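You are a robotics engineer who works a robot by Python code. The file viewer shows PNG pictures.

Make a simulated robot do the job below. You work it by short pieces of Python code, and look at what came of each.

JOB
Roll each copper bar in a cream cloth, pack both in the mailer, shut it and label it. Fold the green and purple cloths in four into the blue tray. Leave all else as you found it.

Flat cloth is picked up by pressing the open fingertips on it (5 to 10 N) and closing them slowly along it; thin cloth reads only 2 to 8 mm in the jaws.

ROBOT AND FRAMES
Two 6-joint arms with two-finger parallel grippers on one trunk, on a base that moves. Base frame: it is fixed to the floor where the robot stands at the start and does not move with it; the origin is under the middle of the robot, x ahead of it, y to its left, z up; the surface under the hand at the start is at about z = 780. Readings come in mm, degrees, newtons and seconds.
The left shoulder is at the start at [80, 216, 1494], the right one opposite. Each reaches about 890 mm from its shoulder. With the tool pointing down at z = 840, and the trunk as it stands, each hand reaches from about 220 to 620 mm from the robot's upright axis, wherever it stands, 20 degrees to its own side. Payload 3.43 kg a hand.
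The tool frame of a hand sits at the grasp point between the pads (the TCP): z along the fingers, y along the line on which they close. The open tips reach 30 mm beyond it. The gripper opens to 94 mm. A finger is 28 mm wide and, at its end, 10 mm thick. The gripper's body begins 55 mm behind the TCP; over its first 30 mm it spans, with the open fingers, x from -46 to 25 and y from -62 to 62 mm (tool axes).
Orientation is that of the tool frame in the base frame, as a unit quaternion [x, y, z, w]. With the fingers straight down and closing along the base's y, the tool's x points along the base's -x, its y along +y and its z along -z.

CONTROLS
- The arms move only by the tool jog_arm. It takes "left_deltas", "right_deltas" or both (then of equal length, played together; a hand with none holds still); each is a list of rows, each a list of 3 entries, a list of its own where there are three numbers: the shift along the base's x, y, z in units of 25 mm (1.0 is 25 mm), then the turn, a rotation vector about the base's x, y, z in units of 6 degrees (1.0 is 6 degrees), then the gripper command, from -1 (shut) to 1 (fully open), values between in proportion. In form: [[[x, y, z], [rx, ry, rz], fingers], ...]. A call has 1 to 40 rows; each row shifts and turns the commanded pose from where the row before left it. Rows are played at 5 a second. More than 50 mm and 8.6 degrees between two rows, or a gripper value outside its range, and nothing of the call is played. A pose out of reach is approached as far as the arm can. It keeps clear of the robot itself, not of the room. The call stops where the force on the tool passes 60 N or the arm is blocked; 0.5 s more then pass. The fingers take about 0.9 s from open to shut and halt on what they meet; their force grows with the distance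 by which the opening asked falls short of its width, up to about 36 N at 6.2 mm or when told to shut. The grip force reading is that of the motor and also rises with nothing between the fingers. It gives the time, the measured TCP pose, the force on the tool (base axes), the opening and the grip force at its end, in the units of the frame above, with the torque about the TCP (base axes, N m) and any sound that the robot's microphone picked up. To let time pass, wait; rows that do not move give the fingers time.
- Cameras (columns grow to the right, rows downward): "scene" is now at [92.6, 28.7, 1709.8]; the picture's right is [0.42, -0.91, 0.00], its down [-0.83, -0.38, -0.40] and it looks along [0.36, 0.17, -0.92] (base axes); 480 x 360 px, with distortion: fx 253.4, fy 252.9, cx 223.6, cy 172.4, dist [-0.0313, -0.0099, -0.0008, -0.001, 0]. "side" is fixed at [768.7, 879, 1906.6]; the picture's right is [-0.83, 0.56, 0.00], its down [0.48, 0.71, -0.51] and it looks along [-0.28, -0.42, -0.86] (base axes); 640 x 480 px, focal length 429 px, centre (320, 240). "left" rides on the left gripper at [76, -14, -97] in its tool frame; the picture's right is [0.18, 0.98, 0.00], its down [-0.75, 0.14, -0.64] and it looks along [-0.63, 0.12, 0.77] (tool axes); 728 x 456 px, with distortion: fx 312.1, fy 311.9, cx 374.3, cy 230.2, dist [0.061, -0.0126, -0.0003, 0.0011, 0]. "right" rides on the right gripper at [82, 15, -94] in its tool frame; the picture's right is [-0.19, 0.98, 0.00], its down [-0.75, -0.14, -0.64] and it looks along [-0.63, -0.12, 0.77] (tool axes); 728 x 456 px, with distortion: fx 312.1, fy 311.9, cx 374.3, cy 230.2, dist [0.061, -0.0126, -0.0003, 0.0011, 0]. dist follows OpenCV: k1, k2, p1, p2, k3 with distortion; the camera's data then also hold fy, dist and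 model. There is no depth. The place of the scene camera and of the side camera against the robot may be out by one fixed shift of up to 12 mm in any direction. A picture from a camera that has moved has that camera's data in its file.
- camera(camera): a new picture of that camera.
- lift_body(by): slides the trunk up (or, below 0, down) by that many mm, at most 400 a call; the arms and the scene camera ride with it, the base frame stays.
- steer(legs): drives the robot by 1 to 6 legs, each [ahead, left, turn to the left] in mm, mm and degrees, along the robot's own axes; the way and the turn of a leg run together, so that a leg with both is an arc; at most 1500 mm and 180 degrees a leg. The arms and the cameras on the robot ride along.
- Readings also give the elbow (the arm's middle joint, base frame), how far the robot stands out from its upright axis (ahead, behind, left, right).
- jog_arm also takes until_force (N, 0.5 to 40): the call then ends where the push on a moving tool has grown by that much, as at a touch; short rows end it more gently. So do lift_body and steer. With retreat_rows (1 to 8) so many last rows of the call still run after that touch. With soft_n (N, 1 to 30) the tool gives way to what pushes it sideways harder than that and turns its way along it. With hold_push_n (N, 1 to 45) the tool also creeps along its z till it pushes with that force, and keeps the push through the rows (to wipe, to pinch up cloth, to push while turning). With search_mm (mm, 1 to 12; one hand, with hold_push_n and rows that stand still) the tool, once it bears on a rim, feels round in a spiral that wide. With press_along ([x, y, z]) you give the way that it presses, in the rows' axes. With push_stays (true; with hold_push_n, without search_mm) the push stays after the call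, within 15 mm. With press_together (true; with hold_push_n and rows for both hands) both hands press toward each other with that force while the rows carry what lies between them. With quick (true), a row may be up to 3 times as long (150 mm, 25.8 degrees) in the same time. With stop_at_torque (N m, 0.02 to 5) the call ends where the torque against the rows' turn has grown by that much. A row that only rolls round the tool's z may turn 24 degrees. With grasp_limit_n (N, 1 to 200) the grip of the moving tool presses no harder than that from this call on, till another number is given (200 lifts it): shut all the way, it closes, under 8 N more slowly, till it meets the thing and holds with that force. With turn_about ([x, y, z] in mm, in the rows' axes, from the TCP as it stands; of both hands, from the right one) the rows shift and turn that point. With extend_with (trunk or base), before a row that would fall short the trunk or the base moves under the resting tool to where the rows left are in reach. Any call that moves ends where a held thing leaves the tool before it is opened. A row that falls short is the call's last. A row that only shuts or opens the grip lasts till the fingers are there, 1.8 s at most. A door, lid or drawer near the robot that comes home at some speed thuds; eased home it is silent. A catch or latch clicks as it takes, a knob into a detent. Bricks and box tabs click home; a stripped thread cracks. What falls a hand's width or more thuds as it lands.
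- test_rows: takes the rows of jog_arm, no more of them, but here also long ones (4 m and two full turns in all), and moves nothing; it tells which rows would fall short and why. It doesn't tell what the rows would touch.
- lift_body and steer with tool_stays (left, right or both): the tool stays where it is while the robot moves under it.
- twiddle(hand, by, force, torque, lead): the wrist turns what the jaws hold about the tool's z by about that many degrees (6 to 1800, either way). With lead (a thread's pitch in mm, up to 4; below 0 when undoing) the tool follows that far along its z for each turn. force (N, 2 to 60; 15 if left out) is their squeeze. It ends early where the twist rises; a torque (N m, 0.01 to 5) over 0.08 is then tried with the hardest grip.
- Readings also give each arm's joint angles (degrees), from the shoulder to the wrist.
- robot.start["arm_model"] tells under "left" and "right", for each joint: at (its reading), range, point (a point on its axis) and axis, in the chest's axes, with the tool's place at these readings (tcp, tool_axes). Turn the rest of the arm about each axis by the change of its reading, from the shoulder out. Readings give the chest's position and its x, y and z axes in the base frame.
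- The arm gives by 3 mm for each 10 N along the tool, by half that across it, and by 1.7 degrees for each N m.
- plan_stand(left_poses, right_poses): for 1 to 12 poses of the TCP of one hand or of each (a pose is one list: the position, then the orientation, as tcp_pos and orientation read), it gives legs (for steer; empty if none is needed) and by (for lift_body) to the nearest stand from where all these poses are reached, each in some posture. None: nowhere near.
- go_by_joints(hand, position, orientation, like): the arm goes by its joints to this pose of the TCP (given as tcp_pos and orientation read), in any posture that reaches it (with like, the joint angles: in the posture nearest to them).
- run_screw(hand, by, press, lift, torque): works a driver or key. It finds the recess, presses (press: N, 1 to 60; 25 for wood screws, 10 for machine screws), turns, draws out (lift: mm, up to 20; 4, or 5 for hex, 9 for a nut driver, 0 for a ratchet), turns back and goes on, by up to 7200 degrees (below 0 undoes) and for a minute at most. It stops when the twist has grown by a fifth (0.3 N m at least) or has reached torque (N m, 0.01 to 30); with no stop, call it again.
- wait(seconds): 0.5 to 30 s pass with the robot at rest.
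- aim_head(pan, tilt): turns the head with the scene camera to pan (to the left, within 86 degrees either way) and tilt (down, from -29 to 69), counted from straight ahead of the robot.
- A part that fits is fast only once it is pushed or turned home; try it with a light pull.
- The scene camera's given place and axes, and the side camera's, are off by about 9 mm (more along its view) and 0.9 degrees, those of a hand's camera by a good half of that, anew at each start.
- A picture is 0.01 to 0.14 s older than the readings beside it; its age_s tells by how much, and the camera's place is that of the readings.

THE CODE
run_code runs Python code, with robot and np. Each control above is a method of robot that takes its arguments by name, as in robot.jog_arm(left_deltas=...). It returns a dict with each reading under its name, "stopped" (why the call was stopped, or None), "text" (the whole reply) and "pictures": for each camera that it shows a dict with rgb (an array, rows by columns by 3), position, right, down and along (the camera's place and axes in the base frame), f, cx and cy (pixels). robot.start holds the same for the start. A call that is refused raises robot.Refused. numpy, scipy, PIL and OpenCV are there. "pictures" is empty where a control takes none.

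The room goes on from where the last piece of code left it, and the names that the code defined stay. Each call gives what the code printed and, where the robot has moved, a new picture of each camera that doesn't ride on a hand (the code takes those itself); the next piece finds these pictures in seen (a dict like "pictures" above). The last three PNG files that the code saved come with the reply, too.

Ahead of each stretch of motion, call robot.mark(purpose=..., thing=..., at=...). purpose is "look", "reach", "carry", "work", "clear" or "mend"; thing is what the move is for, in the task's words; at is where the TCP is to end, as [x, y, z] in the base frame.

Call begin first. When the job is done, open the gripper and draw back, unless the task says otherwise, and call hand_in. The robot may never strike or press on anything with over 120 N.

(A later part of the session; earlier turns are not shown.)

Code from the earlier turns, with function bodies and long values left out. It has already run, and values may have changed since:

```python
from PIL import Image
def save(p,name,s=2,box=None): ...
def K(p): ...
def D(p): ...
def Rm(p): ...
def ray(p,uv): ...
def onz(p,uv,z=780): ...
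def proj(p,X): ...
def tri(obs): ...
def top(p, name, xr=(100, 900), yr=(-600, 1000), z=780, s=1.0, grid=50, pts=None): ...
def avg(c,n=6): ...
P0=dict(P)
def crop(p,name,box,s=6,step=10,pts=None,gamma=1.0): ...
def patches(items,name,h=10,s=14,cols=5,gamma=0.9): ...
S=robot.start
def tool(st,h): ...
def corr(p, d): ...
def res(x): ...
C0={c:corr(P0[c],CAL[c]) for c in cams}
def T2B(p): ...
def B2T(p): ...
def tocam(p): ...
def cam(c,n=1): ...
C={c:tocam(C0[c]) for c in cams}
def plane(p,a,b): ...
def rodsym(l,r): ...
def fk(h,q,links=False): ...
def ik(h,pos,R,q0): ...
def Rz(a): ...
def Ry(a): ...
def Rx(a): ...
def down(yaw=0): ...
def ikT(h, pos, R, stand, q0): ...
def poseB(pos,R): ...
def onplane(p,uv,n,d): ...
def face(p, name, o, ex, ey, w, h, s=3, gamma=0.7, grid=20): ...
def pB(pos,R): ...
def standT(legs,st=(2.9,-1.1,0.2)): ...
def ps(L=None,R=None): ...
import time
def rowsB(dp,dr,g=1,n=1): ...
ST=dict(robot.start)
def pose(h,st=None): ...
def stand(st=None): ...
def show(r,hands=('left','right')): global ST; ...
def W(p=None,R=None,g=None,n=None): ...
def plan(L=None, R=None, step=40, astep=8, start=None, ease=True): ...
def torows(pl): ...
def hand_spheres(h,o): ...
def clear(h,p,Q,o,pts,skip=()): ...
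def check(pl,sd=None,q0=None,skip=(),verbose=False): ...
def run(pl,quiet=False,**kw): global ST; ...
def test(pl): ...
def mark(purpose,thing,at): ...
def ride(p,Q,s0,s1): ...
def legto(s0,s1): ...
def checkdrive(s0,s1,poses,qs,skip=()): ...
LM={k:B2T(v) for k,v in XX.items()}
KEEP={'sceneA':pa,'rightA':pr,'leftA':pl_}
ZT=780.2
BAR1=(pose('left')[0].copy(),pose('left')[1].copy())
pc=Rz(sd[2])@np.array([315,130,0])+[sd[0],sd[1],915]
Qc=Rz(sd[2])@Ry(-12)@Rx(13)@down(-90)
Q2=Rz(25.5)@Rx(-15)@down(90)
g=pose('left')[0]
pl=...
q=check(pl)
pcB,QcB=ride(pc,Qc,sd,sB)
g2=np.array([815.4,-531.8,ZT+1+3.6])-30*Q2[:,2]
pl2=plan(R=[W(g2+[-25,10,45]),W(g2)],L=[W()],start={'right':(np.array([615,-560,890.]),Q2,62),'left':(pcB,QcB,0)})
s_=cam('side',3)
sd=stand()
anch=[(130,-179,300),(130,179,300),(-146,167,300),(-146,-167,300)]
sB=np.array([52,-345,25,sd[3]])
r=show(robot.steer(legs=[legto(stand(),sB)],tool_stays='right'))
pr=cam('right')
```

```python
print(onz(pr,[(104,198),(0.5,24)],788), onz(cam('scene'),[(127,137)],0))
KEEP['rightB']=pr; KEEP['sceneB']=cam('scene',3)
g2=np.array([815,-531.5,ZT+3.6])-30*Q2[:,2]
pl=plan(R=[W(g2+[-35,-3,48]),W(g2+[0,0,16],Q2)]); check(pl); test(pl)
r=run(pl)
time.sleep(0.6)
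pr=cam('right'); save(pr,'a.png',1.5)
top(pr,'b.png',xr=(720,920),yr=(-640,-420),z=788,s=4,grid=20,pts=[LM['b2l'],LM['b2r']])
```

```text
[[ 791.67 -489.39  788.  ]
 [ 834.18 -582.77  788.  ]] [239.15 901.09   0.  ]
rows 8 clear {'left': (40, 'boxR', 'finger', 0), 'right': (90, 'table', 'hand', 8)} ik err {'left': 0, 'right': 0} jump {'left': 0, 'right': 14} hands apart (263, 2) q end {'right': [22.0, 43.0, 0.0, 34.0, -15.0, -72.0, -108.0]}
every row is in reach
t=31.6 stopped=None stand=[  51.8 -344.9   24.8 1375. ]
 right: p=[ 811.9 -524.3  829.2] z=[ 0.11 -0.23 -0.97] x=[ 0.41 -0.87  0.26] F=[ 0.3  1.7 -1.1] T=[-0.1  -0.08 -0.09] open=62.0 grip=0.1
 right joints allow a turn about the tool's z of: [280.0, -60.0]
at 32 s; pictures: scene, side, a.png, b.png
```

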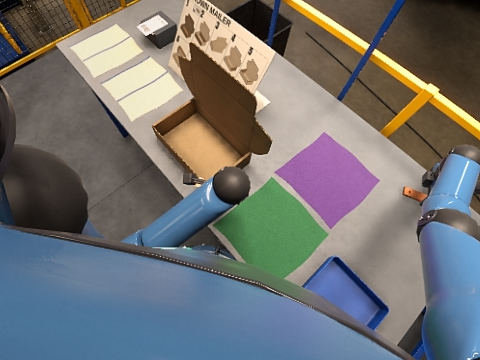

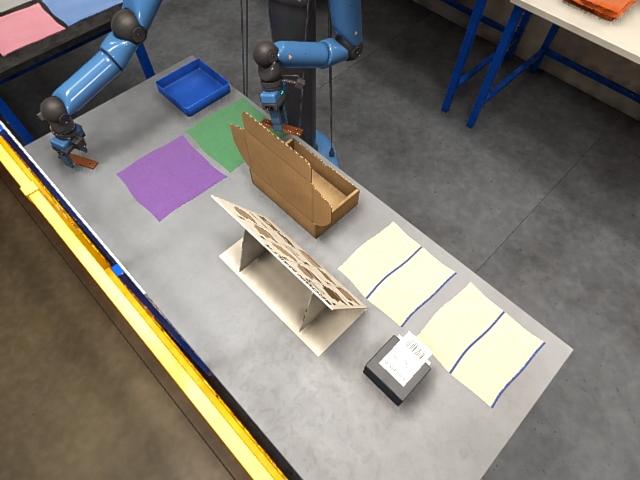

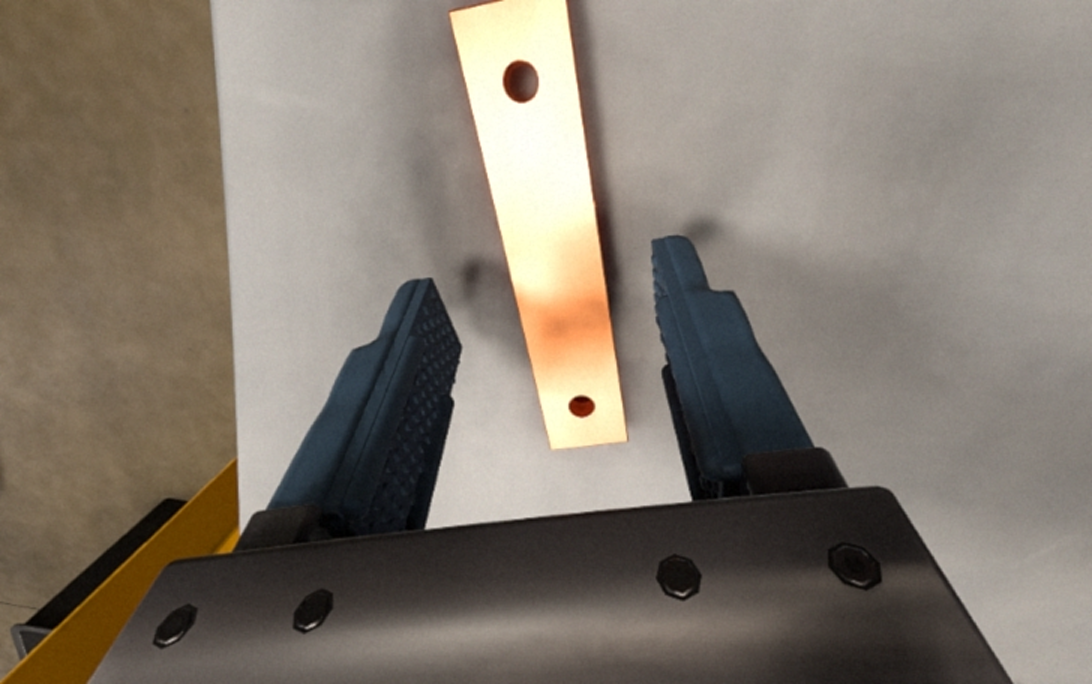

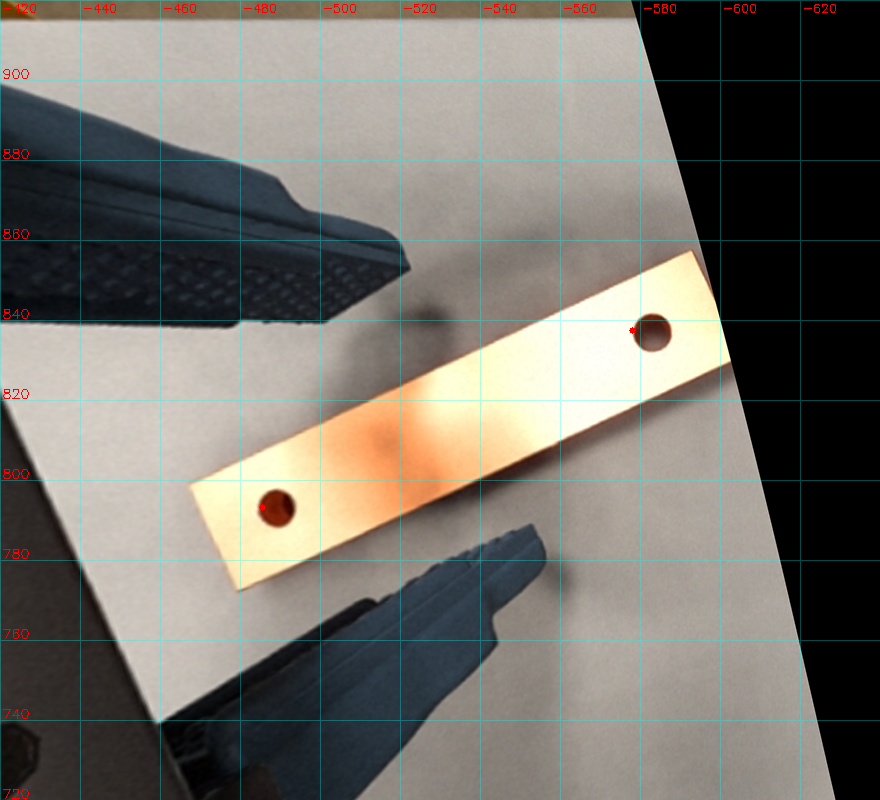

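```python
Q2=Rz(25.1)@Rx(-15)@down(90)
g2=np.array([815.7,-537.5,ZT+3.6+0.8])-30*Q2[:,2]
pl=plan(R=[W(g2,Q2,46,n=3),W(g=0,n=1),W(n=1)],ease=False); check(pl)
r=run(pl)
pr=cam('right'); save(pr,'a.png',1.5)
BAR2=(pose('right')[0].copy(),pose('right')[1].copy())
# plan the draw-back to where the hand will meet its cloth
sd=stand()
def rf(p,sd): return Rz(sd[2])@np.array([p[0],p[1],0.])+[sd[0],sd[1],p[2]]
pr_=rf((320,-165,905),sd); Qr=Rz(sd[2])@Ry(-12)@Rx(-15)@down(90)
pl=plan(R=[W(g2+[-5,0,40],n=2),W((640,-470,885)),W(pr_,Qr)]); q=check(pl); test(pl); print(pr_)
```

```text
rows 5 clear {'left': (39, 'boxR', 'finger', 0), 'right': (75, 'table', 'hand', 3)} ik err {'left': 0, 'right': 0} jump {'left': 0, 'right': 4} hands apart (290, 0) q end {'right': [22.0, 47.0, 0.0, 23.0, -15.0, -65.0, -107.0]}
t=33.1 stopped=None stand=[  51.5 -345.1   24.8 1375. ]
 right: p=[ 811.5 -530.2  813.6] z=[ 0.12 -0.24 -0.96] x=[ 0.41 -0.87  0.26] F=[0.4 2.4 0.2] T=[-0.11 -0.03 -0.13] open=29.5 grip=35.9
 left_mean force: [1.82, -2.62, -5.83]
 right_mean force: [0.56, 2.86, 0.31]
 right joints allow a turn about the tool's z of: [280.0, -70.0]
rows 15 clear {'left': (39, 'boxR', 'finger', 0), 'right': (72, 'tray', 'finger', 13)} ik err {'left': 0, 'right': 0} jump {'left': 0, 'right': 13} hands apart (121, 15) q end {'right': [-28.0, -19.0, 0.0, 130.0, -20.0, -106.0, -67.0]}
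every row is in reach
[ 411.15 -360.8   905.  ]
at 33 s; pictures: scene, side, a.png
```

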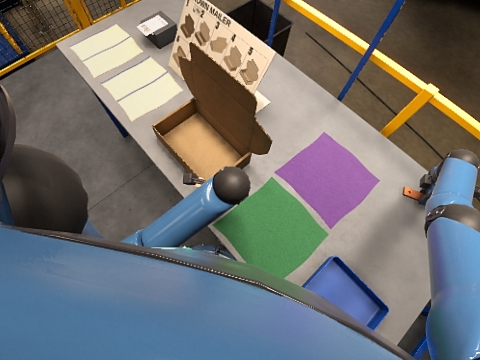

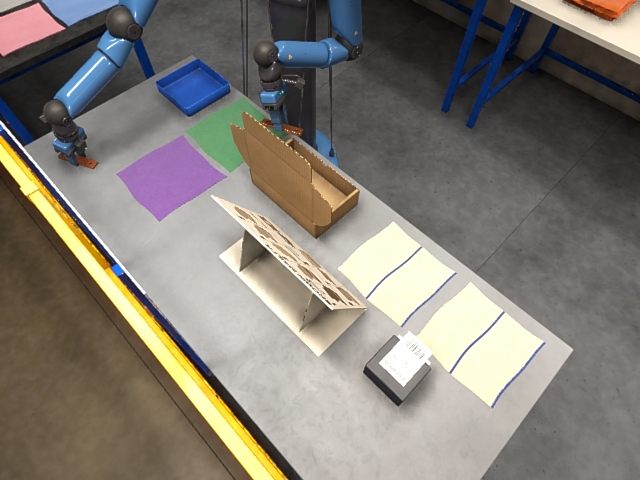

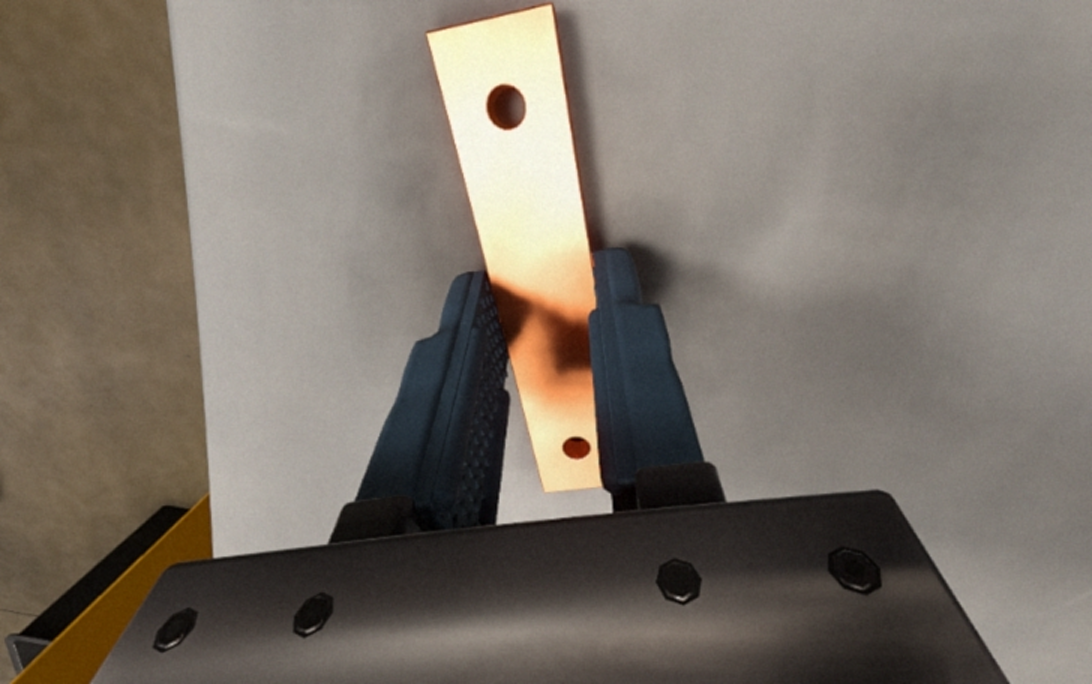

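```python
mark('carry','copper bar',pr_)
r=run(pl)
assert r['right_opening']>25 and not r['stopped']
sd=stand(); qs={h:ST[h+'_joint angles'] for h in ('left','right')}; ps_={h:pose(h) for h in ('left','right')}
sC=np.array([-45,632,0,1410.]); s1=sd.copy(); s1[3]=1410
up={h:ride(*ps_[h],sd,s1) for h in ps_}
checkdrive(s1,sC,up,qs)
sM=np.array([-20,-200,0,1410.])
checkdrive(s1,sM,up,qs); checkdrive(sM,sC,{h:ride(*ps_[h],sd,sM) for h in ps_},qs)
print({h:ride(*ps_[h],sd,sC)[0] for h in ps_})
a=top(C['left'],None,xr=(330,520),yr=(340,640),z=781,s=3,grid=0); b=top(C['right'],None,xr=(420,610),yr=(-410,-110),z=781,s=3,grid=0)
Image.fromarray(np.hstack([a,b])).save('a.png')
```

```text
t=36.5 stopped=None stand=[  52.  -345.    24.8 1375. ]
 right: p=[ 411.1 -361.4  905.5] z=[ 0.29 -0.15 -0.95] x=[ 0.36 -0.9   0.25] F=[ 2.8  1.6 -5.6] T=[-0.15  0.21 -0.15] open=29.5 grip=36.3
 right joints allow a turn about the tool's z of: [240.0, -100.0]
leg [115.8 982.7 -24.8] {'left': (59, 'boxF', 'finger', np.float64(0.08)), 'right': (48, 'boxR', 'finger', np.float64(0.38))}
leg [-39.5 158.3 -24.8] {'left': (63, 'boxR', 'finger', np.float64(0.75)), 'right': (105, 'tray', 'finger', np.float64(0.42))}
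leg [-25. 832.   0.] {'left': (59, 'boxR', 'finger', np.float64(0.04)), 'right': (48, 'boxR', 'finger', np.float64(0.38))}
{'left': array([269.82, 762.37, 951.4 ]), 'right': array([274.17, 466.63, 940.5 ])}
at 37 s; pictures: scene, side, a.png
```

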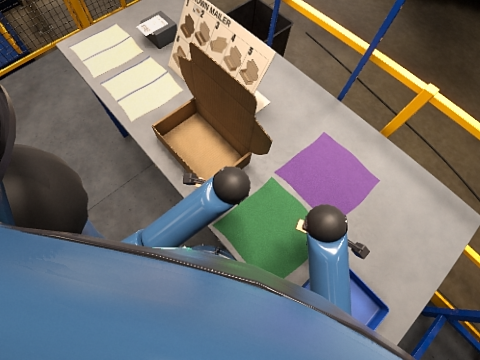

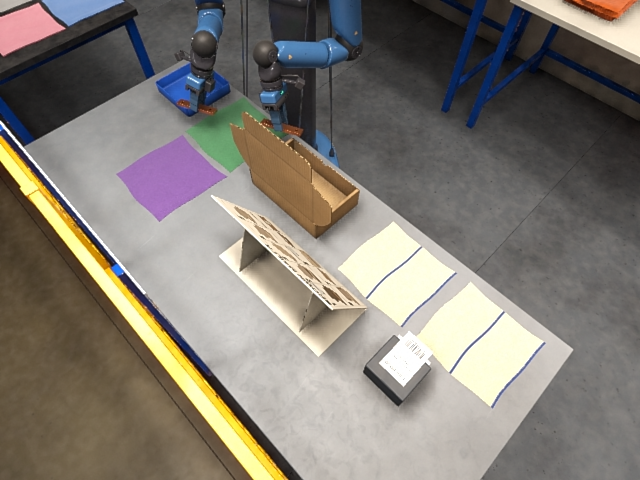

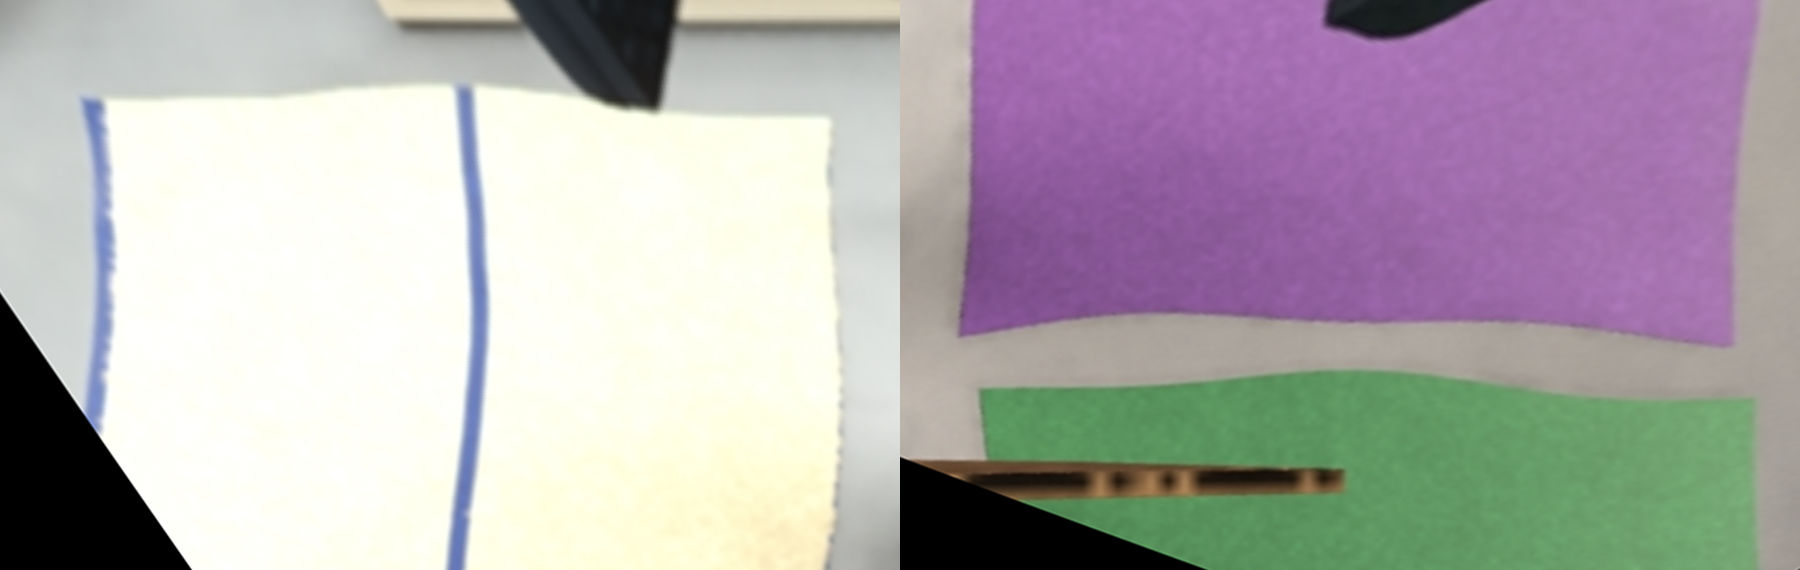

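```python
print(onz(C['side'],[(445,111),(470,127)],0),onz(C['side'],[(512,0),(639,57)],780))
mark('carry','copper bars',(270,762,951))
r=show(robot.lift_body(by=35.0))
r=show(robot.steer(legs=[legto(stand(),sC)]))
ps_=cam('scene',3); pl_=cam('left'); pr=cam('right')
top(ps_,'a.png',xr=(180,680),yr=(280,980),z=781,s=2)
Image.fromarray(np.hstack([pl_['rgb'],pr['rgb']])).save('b.png')
```

```text
[[-1104.23  -184.01     0.  ]
 [-1102.76     7.01     0.  ]] [[-1073.37   -33.89   780.  ]
 [-1101.06   553.3    780.  ]]
t=37.6 stopped=None stand=[  52.2 -344.9   24.8 1409.6]
 left: p=[283.7 -94.7 951.4] z=[ 0.1   0.29 -0.95] x=[-0.45  0.87  0.22] F=[ 0.7 -1.7 -4.2] T=[0.19 0.24 0.  ] open=29.5 grip=35.8
 right: p=[ 411.7 -361.6  939.1] z=[ 0.29 -0.15 -0.95] x=[ 0.36 -0.9   0.25] F=[ 1.4  2.  -5.3] T=[-0.16 -0.07 -0.19] open=29.5 grip=36.0
t=43.3 stopped=None stand=[ -40.5  624.1   -0.5 1409.6]
 left: p=[275.1 752.  951.6] z=[ 0.21  0.22 -0.95] x=[-0.04  0.98  0.22] F=[-0.4 -2.6 -3.6] T=[ 0.28 -0.05 -0.04] open=29.5 grip=36.0
 right: p=[277.8 456.3 939.5] z=[ 0.2  -0.26 -0.95] x=[-0.06 -0.97  0.25] F=[ 1.6  1.7 -4.4] T=[-0.19  0.05 -0.08] open=29.5 grip=36.7
at 43 s; pictures: scene, side, a.png, b.png
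```

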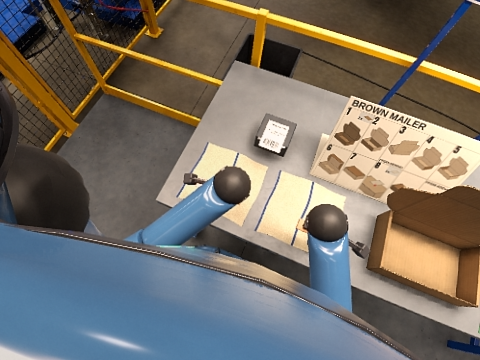

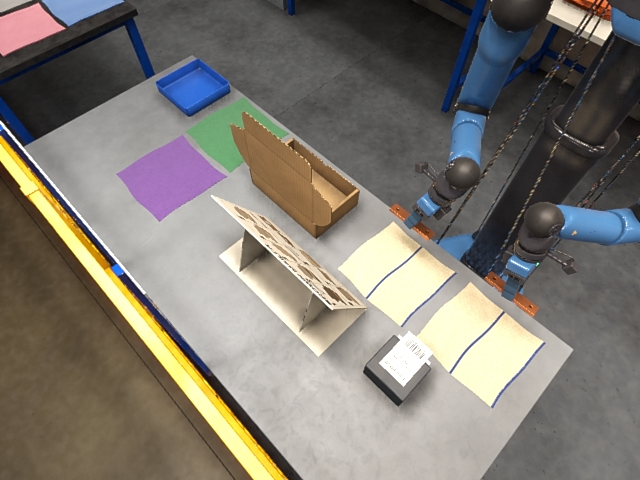

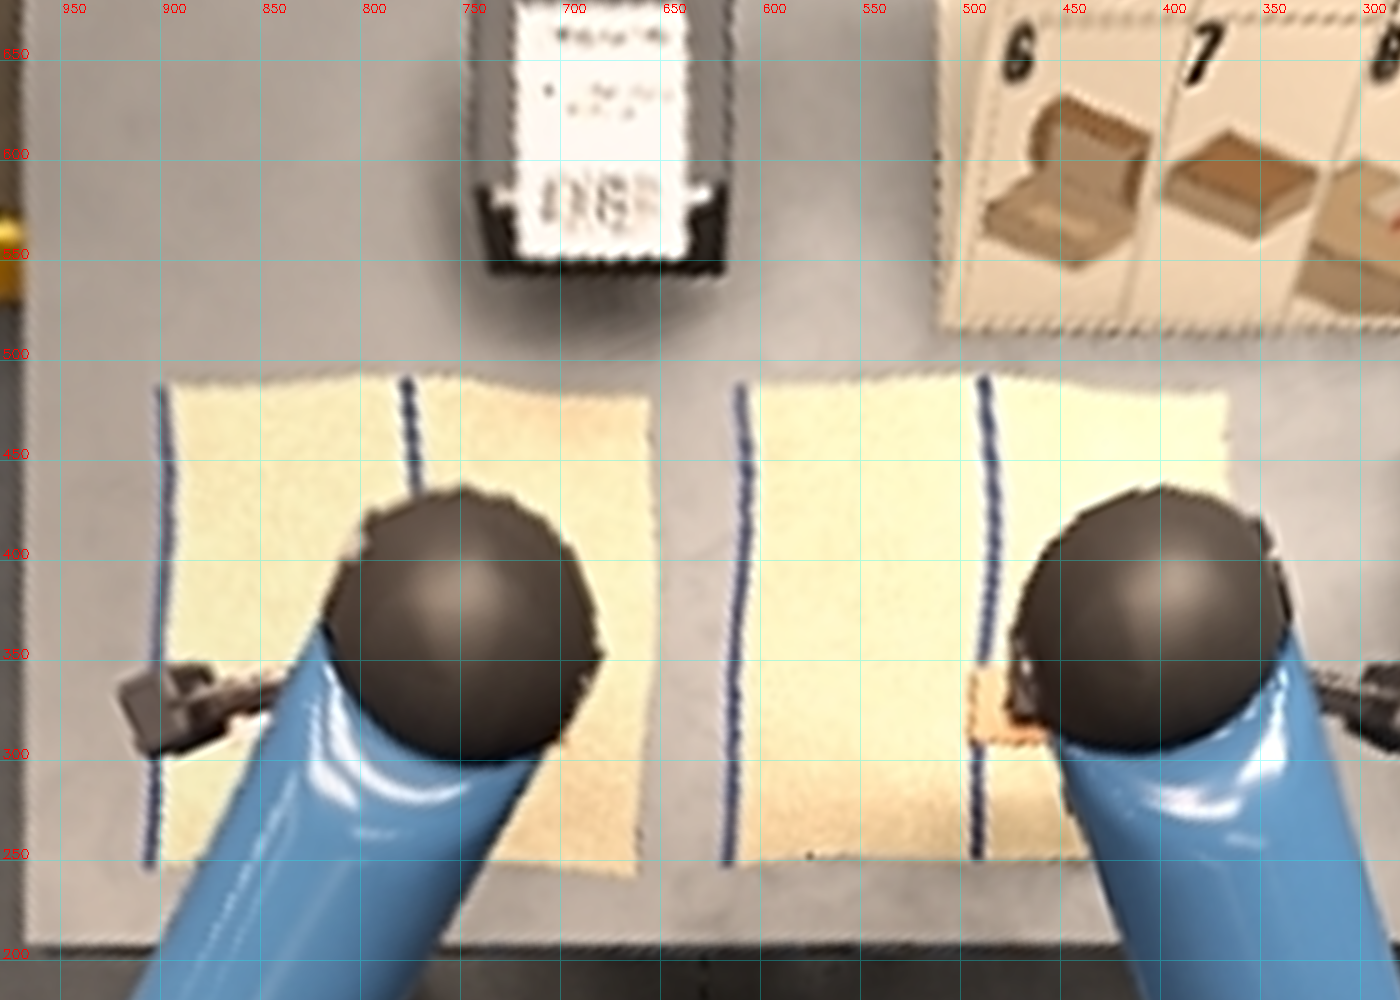

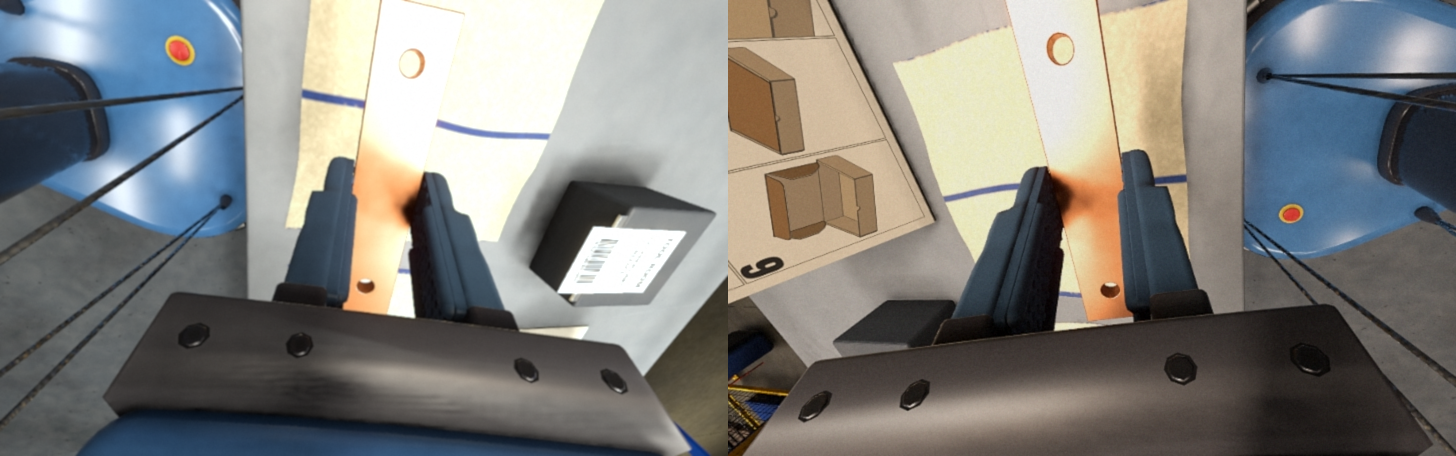

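```python
def totool(p,h,st=None):
    t,R=pose(h,st); q=dict(p); q['position']=R.T@(p['position']-t)
    for k in ['right','down','along']: q[k]=R.T@p[k]
    return q
KEEP['leftC']=pl_; KEEP['rightC']=pr; KEEP['sceneC']=ps_
pt=totool(pl_,'left'); print(pt['position'])
a=face(pt,None,(14,-70,-70),(0,1,0),(0,0,1),140,110,s=5,gamma=.5,grid=10)
b=face(totool(pr,'right'),None,(14,-70,-70),(0,1,0),(0,0,1),140,110,s=5,gamma=.5,grid=10)
Image.fromarray(np.hstack([a,b])).save('a.png')
a=top(pl_,None,xr=(190,660),yr=(600,920),z=781,s=2,grid=20); b=top(pr,None,xr=(190,660),yr=(320,640),z=781,s=2,grid=20)
Image.fromarray(np.hstack([a,b])).save('b.png')
a=top(pl_,None,xr=(480,660),yr=(600,760),z=854.5,s=4,grid=20); b=top(cam('side',3),None,xr=(480,660),yr=(600,760),z=854.5,s=4,grid=20);c=top(ps_,None,xr=(480,660),yr=(600,760),z=854.5,s=4,grid=20)
Image.fromarray(np.hstack([a,b,c])).save('c.png')
```

```text
[ 77.26 -17.75 -92.11]
at 43 s; pictures: a.png, b.png, c.png
```

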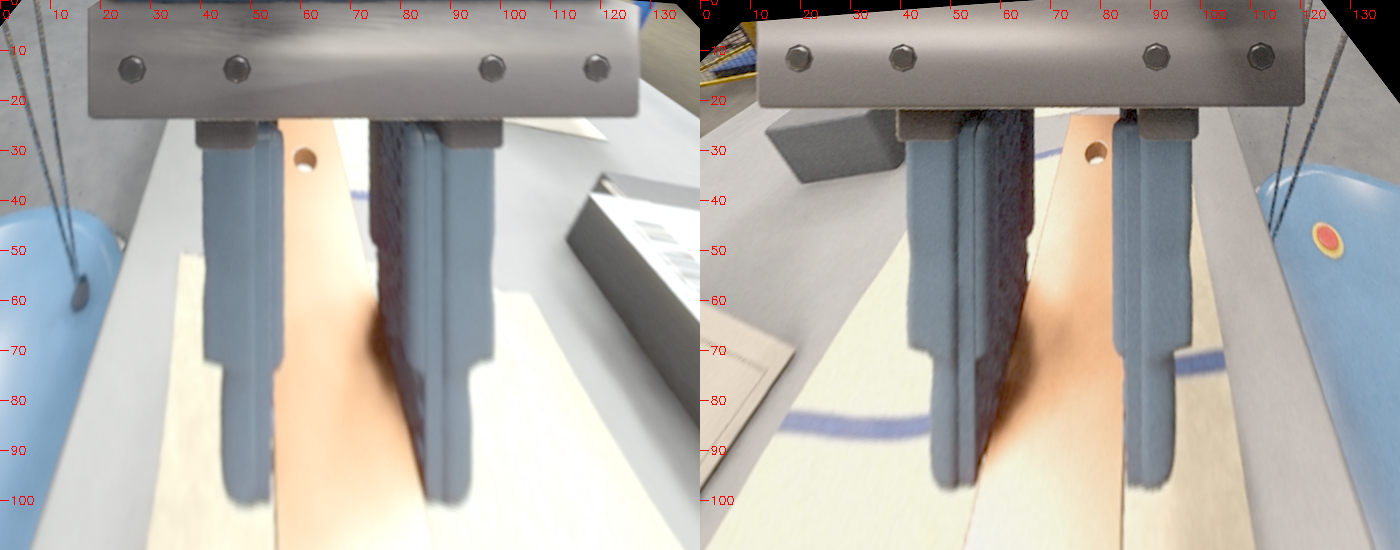

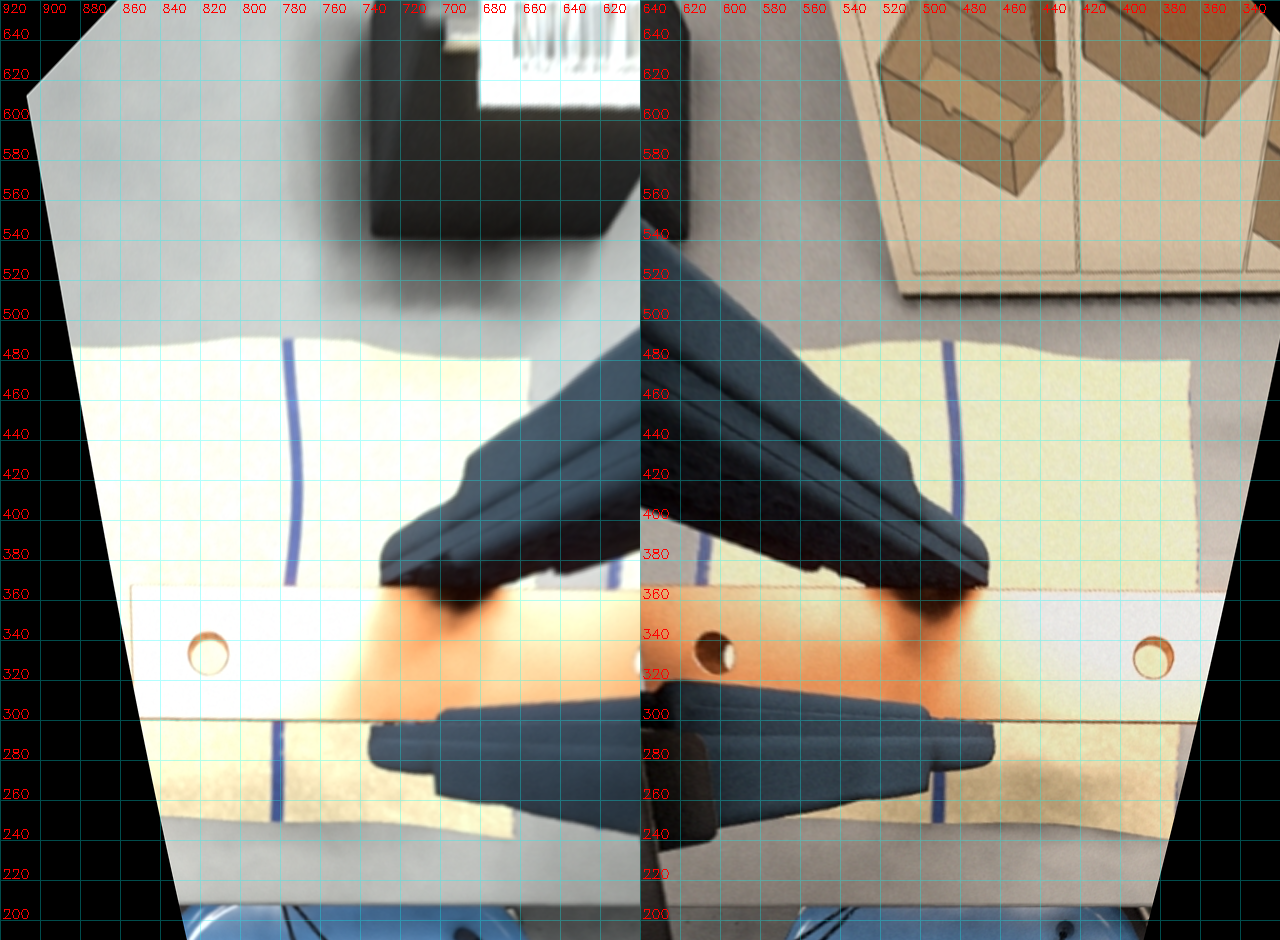

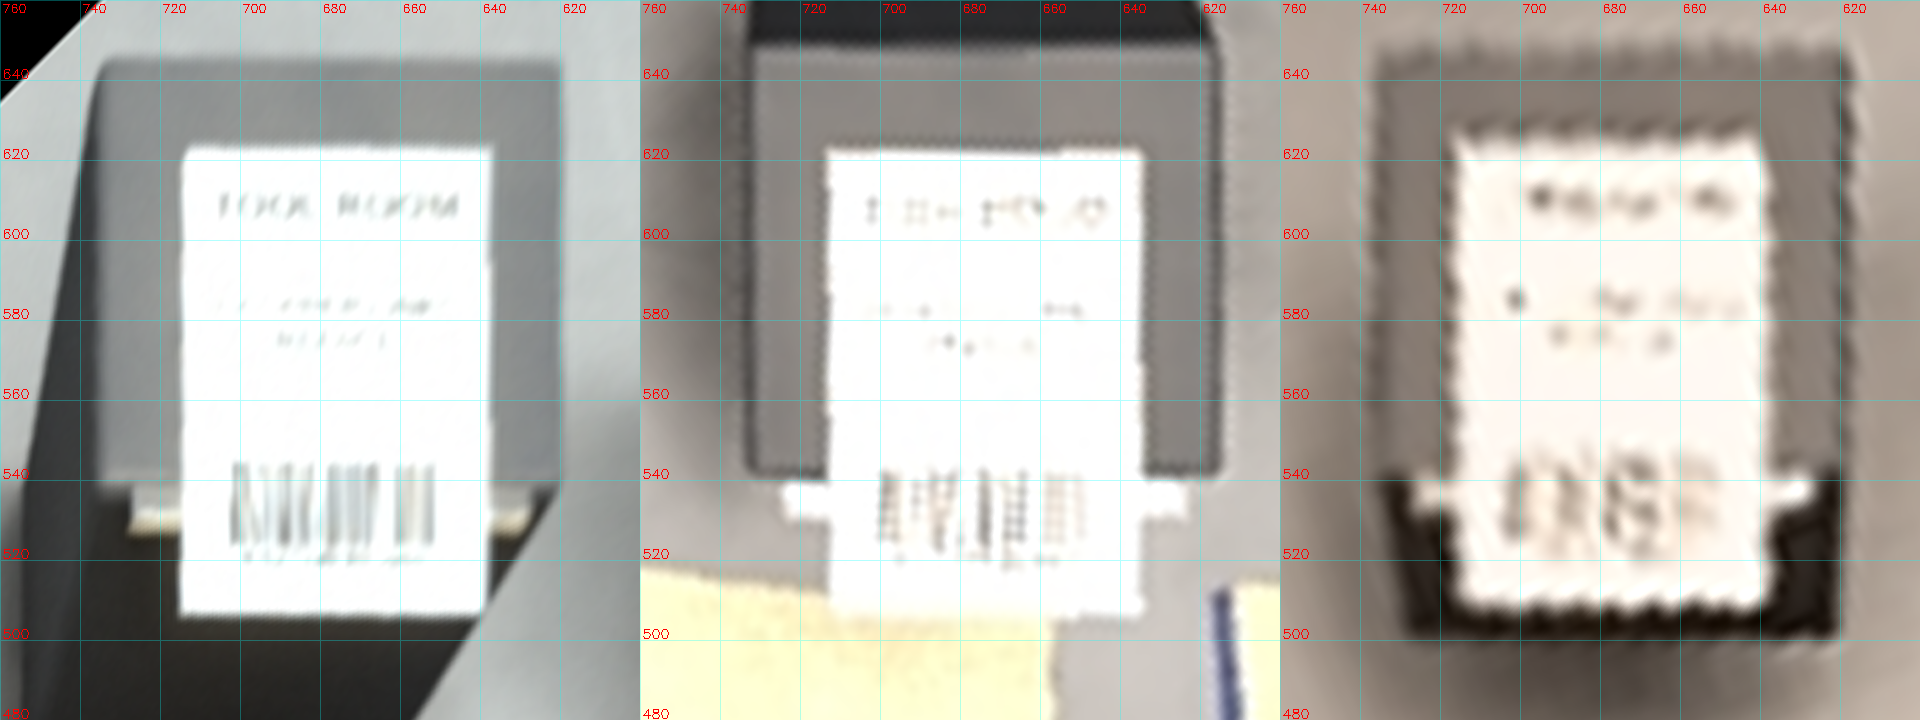

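```python
p1=cam('right'); p2=cam('right'); l1=cam('left')
for p in (pr,p1,p2): print(totool(p,'right')['position'],p['raw']['age_s'],p['raw']['position'])
t,R=tool(ST,'right'); print(R.T@(p1['raw']['position']-t)); t,R=tool(S,'right'); print(R.T@(P0['right']['position']-t))
ims=[P0['right']['rgb'],KEEP['rightA']['rgb'],KEEP['rightB']['rgb'],pr['rgb'],p1['rgb']]
iml=[P0['left']['rgb'],KEEP['leftA']['rgb'],KEEP['leftB']['rgb'],pl_['rgb'],l1['rgb']]
im=np.hstack([np.vstack([i[280:456] for i in ims]),np.vstack([i[280:456] for i in iml])]); im=(255*(im/255.)**.5).astype(np.uint8)
Image.fromarray(im).save('a.png')
```

```text
[ 70.2   17.66 -85.62] 0.056 [ 160.   441.1 1046.1]
[ 70.2   17.66 -85.62] 0.056 [ 160.   441.1 1046.1]
[ 70.2   17.66 -85.62] 0.056 [ 160.   441.1 1046.1]
[ 80.24  14.98 -94.63]
[ 82.69  15.57 -94.33]
at 43 s; pictures: a.png
```

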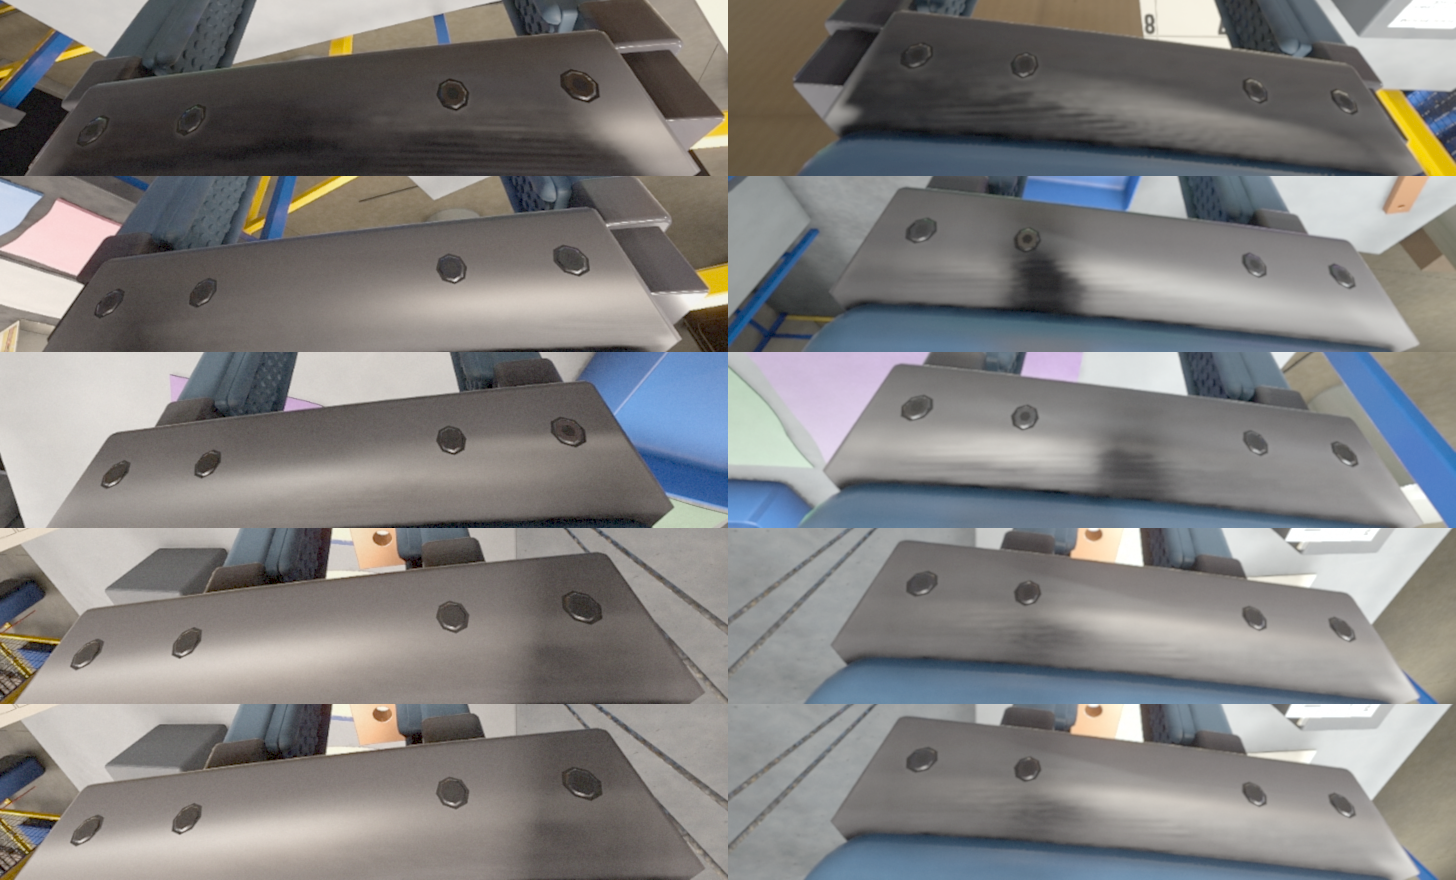

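```python
ZC=ZT+1.5
def place(BAR,c0,a0,c1,dz):
    A=Rz(-a0); p=A@(BAR[0]-np.array([c0[0],c0[1],0]))+np.array([c1[0],c1[1],dz]); return p,A@BAR[1]
pL,QL=place(BAR1,(735.7,47.4),-1.5,(400,777),1.8); pR,QR=place(BAR2,(815,-536),25.1,(400,486),1.8)
print(pL,pR)
pl=plan(L=[W(pL+[-12,0,35],QL),W(pL,n=2),W(g=46,n=1),W(pL+[0,0,22],n=2)],R=[W(pR+[-12,0,35],QR),W(pR,n=2),W(g=46,n=1),W(pR+[0,0,22],n=2)])
pl=plan(L=[W(pL+[-12,0,35],QL),W(pL,n=3)],R=[W(pR+[-12,0,35],QR),W(pR,n=3)])
check(pl); test(pl)
mark('carry','copper bars',pL)
r=run(pl)
a=cam('left'); b=cam('right'); Image.fromarray(np.hstack([a['rgb'],b['rgb']])).save('a.png')
```

```text
[399.95 769.19 815.1 ] [399.34 492.76 815.4 ]
rows 9 clear {'left': (53, 'label', 'hand', 9), 'right': (77, 'table', 'hand', 9)} ik err {'left': 0, 'right': 0} jump {'left': 10, 'right': 10} hands apart (100, 5) q end {'left': [-17.0, 4.0, 0.0, 87.0, -12.0, -94.0, -72.0], 'right': [-22.0, 5.0, 0.0, 85.0, -14.0, -95.0, -70.0]}
every row is in reach
t=45.6 stopped=None stand=[ -40.4  625.6   -0.5 1409.6]
 left: p=[400.2 770.2 814.8] z=[-0.    0.23 -0.97] x=[-0.01  0.97  0.23] F=[ 0.4 -2.  -3.3] T=[0.24 0.16 0.01] open=29.5 grip=35.7
 right: p=[399.1 494.1 815.3] z=[ 0.   -0.26 -0.96] x=[ 0.   -0.96  0.26] F=[ 2.2  0.7 -4. ] T=[-0.08  0.12  0.09] open=29.5 grip=36.4
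 left joints allow a turn about the tool's z of: [100.0, -240.0]
 right joints allow a turn about the tool's z of: [240.0, -100.0]
at 46 s; pictures: scene, side, a.png
```

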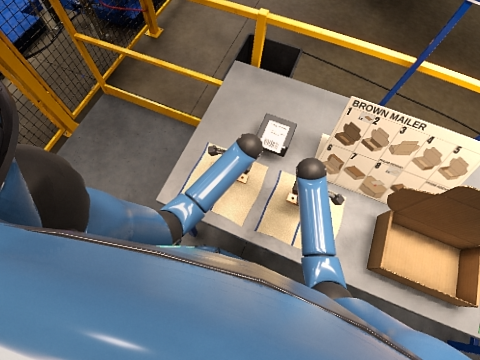

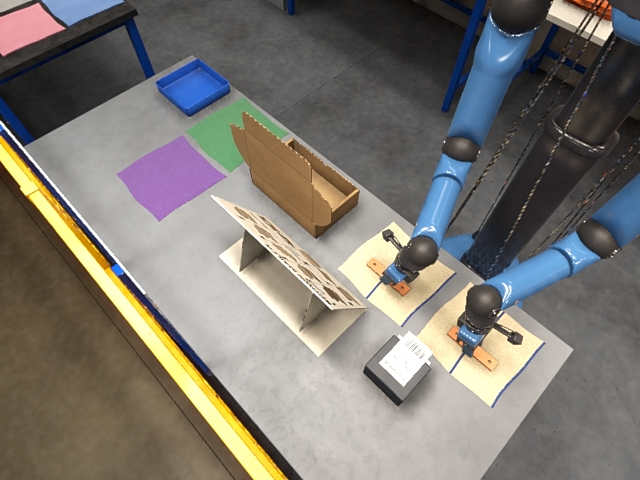

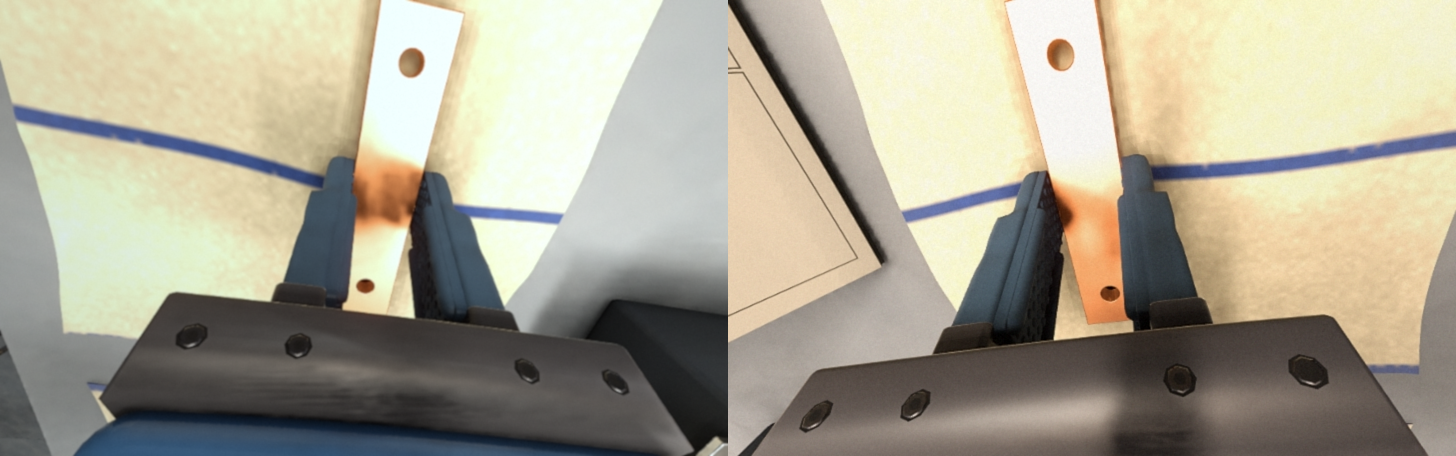

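```python
DL,DR=down(-90),down(90)
aL=np.array([457.5,562,ZT+30+6]); aR=np.array([455,428,ZT+30+6])
pl=plan(L=[W(pL+[0,0,-0.7],g=40,n=1.6),W(pL+[0,-4,28],n=2),W((440,620,842),DL),W(aL,n=2.5)],R=[W(pR+[0,0,-1],g=40,n=1.6),W(pR+[0,0,28],n=2),W((440,445,838),DR),W(aR,n=2.5)],ease=True)
# the fingers open in a row of their own, before the hands rise
pl0=plan(L=[W(pL+[0,0,-0.7],g=40,n=1)],R=[W(pR+[0,0,-1],g=40,n=1)],ease=False)
mark('clear','copper bars',pL+[0,0,28])
r=run(pl0)
pl=plan(L=[W(pL+[0,-4,28],n=1.5),W((440,620,842),DL),W(aL,n=2.5)],R=[W(pR+[0,0,28],n=1.5),W((440,445,838),DR),W(aR,n=2.5)])
check(pl); test(pl)
mark('reach','cream cloth',aL)
r=run(pl)
def hands(name='a.png',s=1.25,gamma=1.0):
    a=cam('left'); b=cam('right'); im=np.hstack([a['rgb'],b['rgb']]); im=(255*(im/255.)**gamma).astype(np.uint8); save(im,name,s); return a,b
a,b=hands()
Image.fromarray(np.hstack([top(a,None,xr=(340,540),yr=(460,640),z=781.5,s=4,grid=20),top(b,None,xr=(340,540),yr=(340,520),z=781.5,s=4,grid=20)])).save('b.png')
```

```text
t=46.6 stopped=None stand=[ -40.8  625.5   -0.5 1409.7]
 left: p=[398.7 769.4 814.5] z=[-0.    0.23 -0.97] x=[-0.01  0.97  0.23] F=[ 1.7 -2.7  0.1] T=[0.36 0.27 0.07] open=39.6 grip=0.1
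 right: p=[399.2 492.7 814.7] z=[ 0.   -0.26 -0.96] x=[ 0.   -0.96  0.26] F=[ 3.1  1.3 -0.8] T=[-0.24  0.19 -0.06] open=39.6 grip=0.1
 left joints allow a turn about the tool's z of: [100.0, -240.0]
 right joints allow a turn about the tool's z of: [240.0, -100.0]
rows 10 clear {'left': (28, 'label', 'finger', 6), 'right': (12, 'wings', 'hand', 10)} ik err {'left': 0, 'right': 0} jump {'left': 7, 'right': 5} hands apart (34, 10) q end {'left': [-33.0, 26.0, 0.0, 57.0, 0.0, -82.0, -56.0], 'right': [-3.0, 10.0, 0.0, 79.0, 0.0, -90.0, -87.0]}
every row is in reach
t=49.2 stopped=None stand=[ -41.   625.6   -0.5 1409.7]
 left: p=[458.3 561.5 816.5] z=[-0. -0. -1.] x=[-0.  1. -0.] F=[-0.3 -1.7 -1.6] T=[ 0.25 -0.02 -0.04] open=39.6 grip=0.0
 right: p=[455.  428.2 816.1] z=[-0.   -0.01 -1.  ] x=[ 0.01 -1.    0.01] F=[ 2.3  1.2 -0.7] T=[-0.17  0.12 -0.08] open=39.6 grip=0.0
 left joints allow a turn about the tool's z of: [110.0, -220.0]
 right joints allow a turn about the tool's z of: [260.0, -80.0]
at 49 s; pictures: scene, side, a.png, b.png
```

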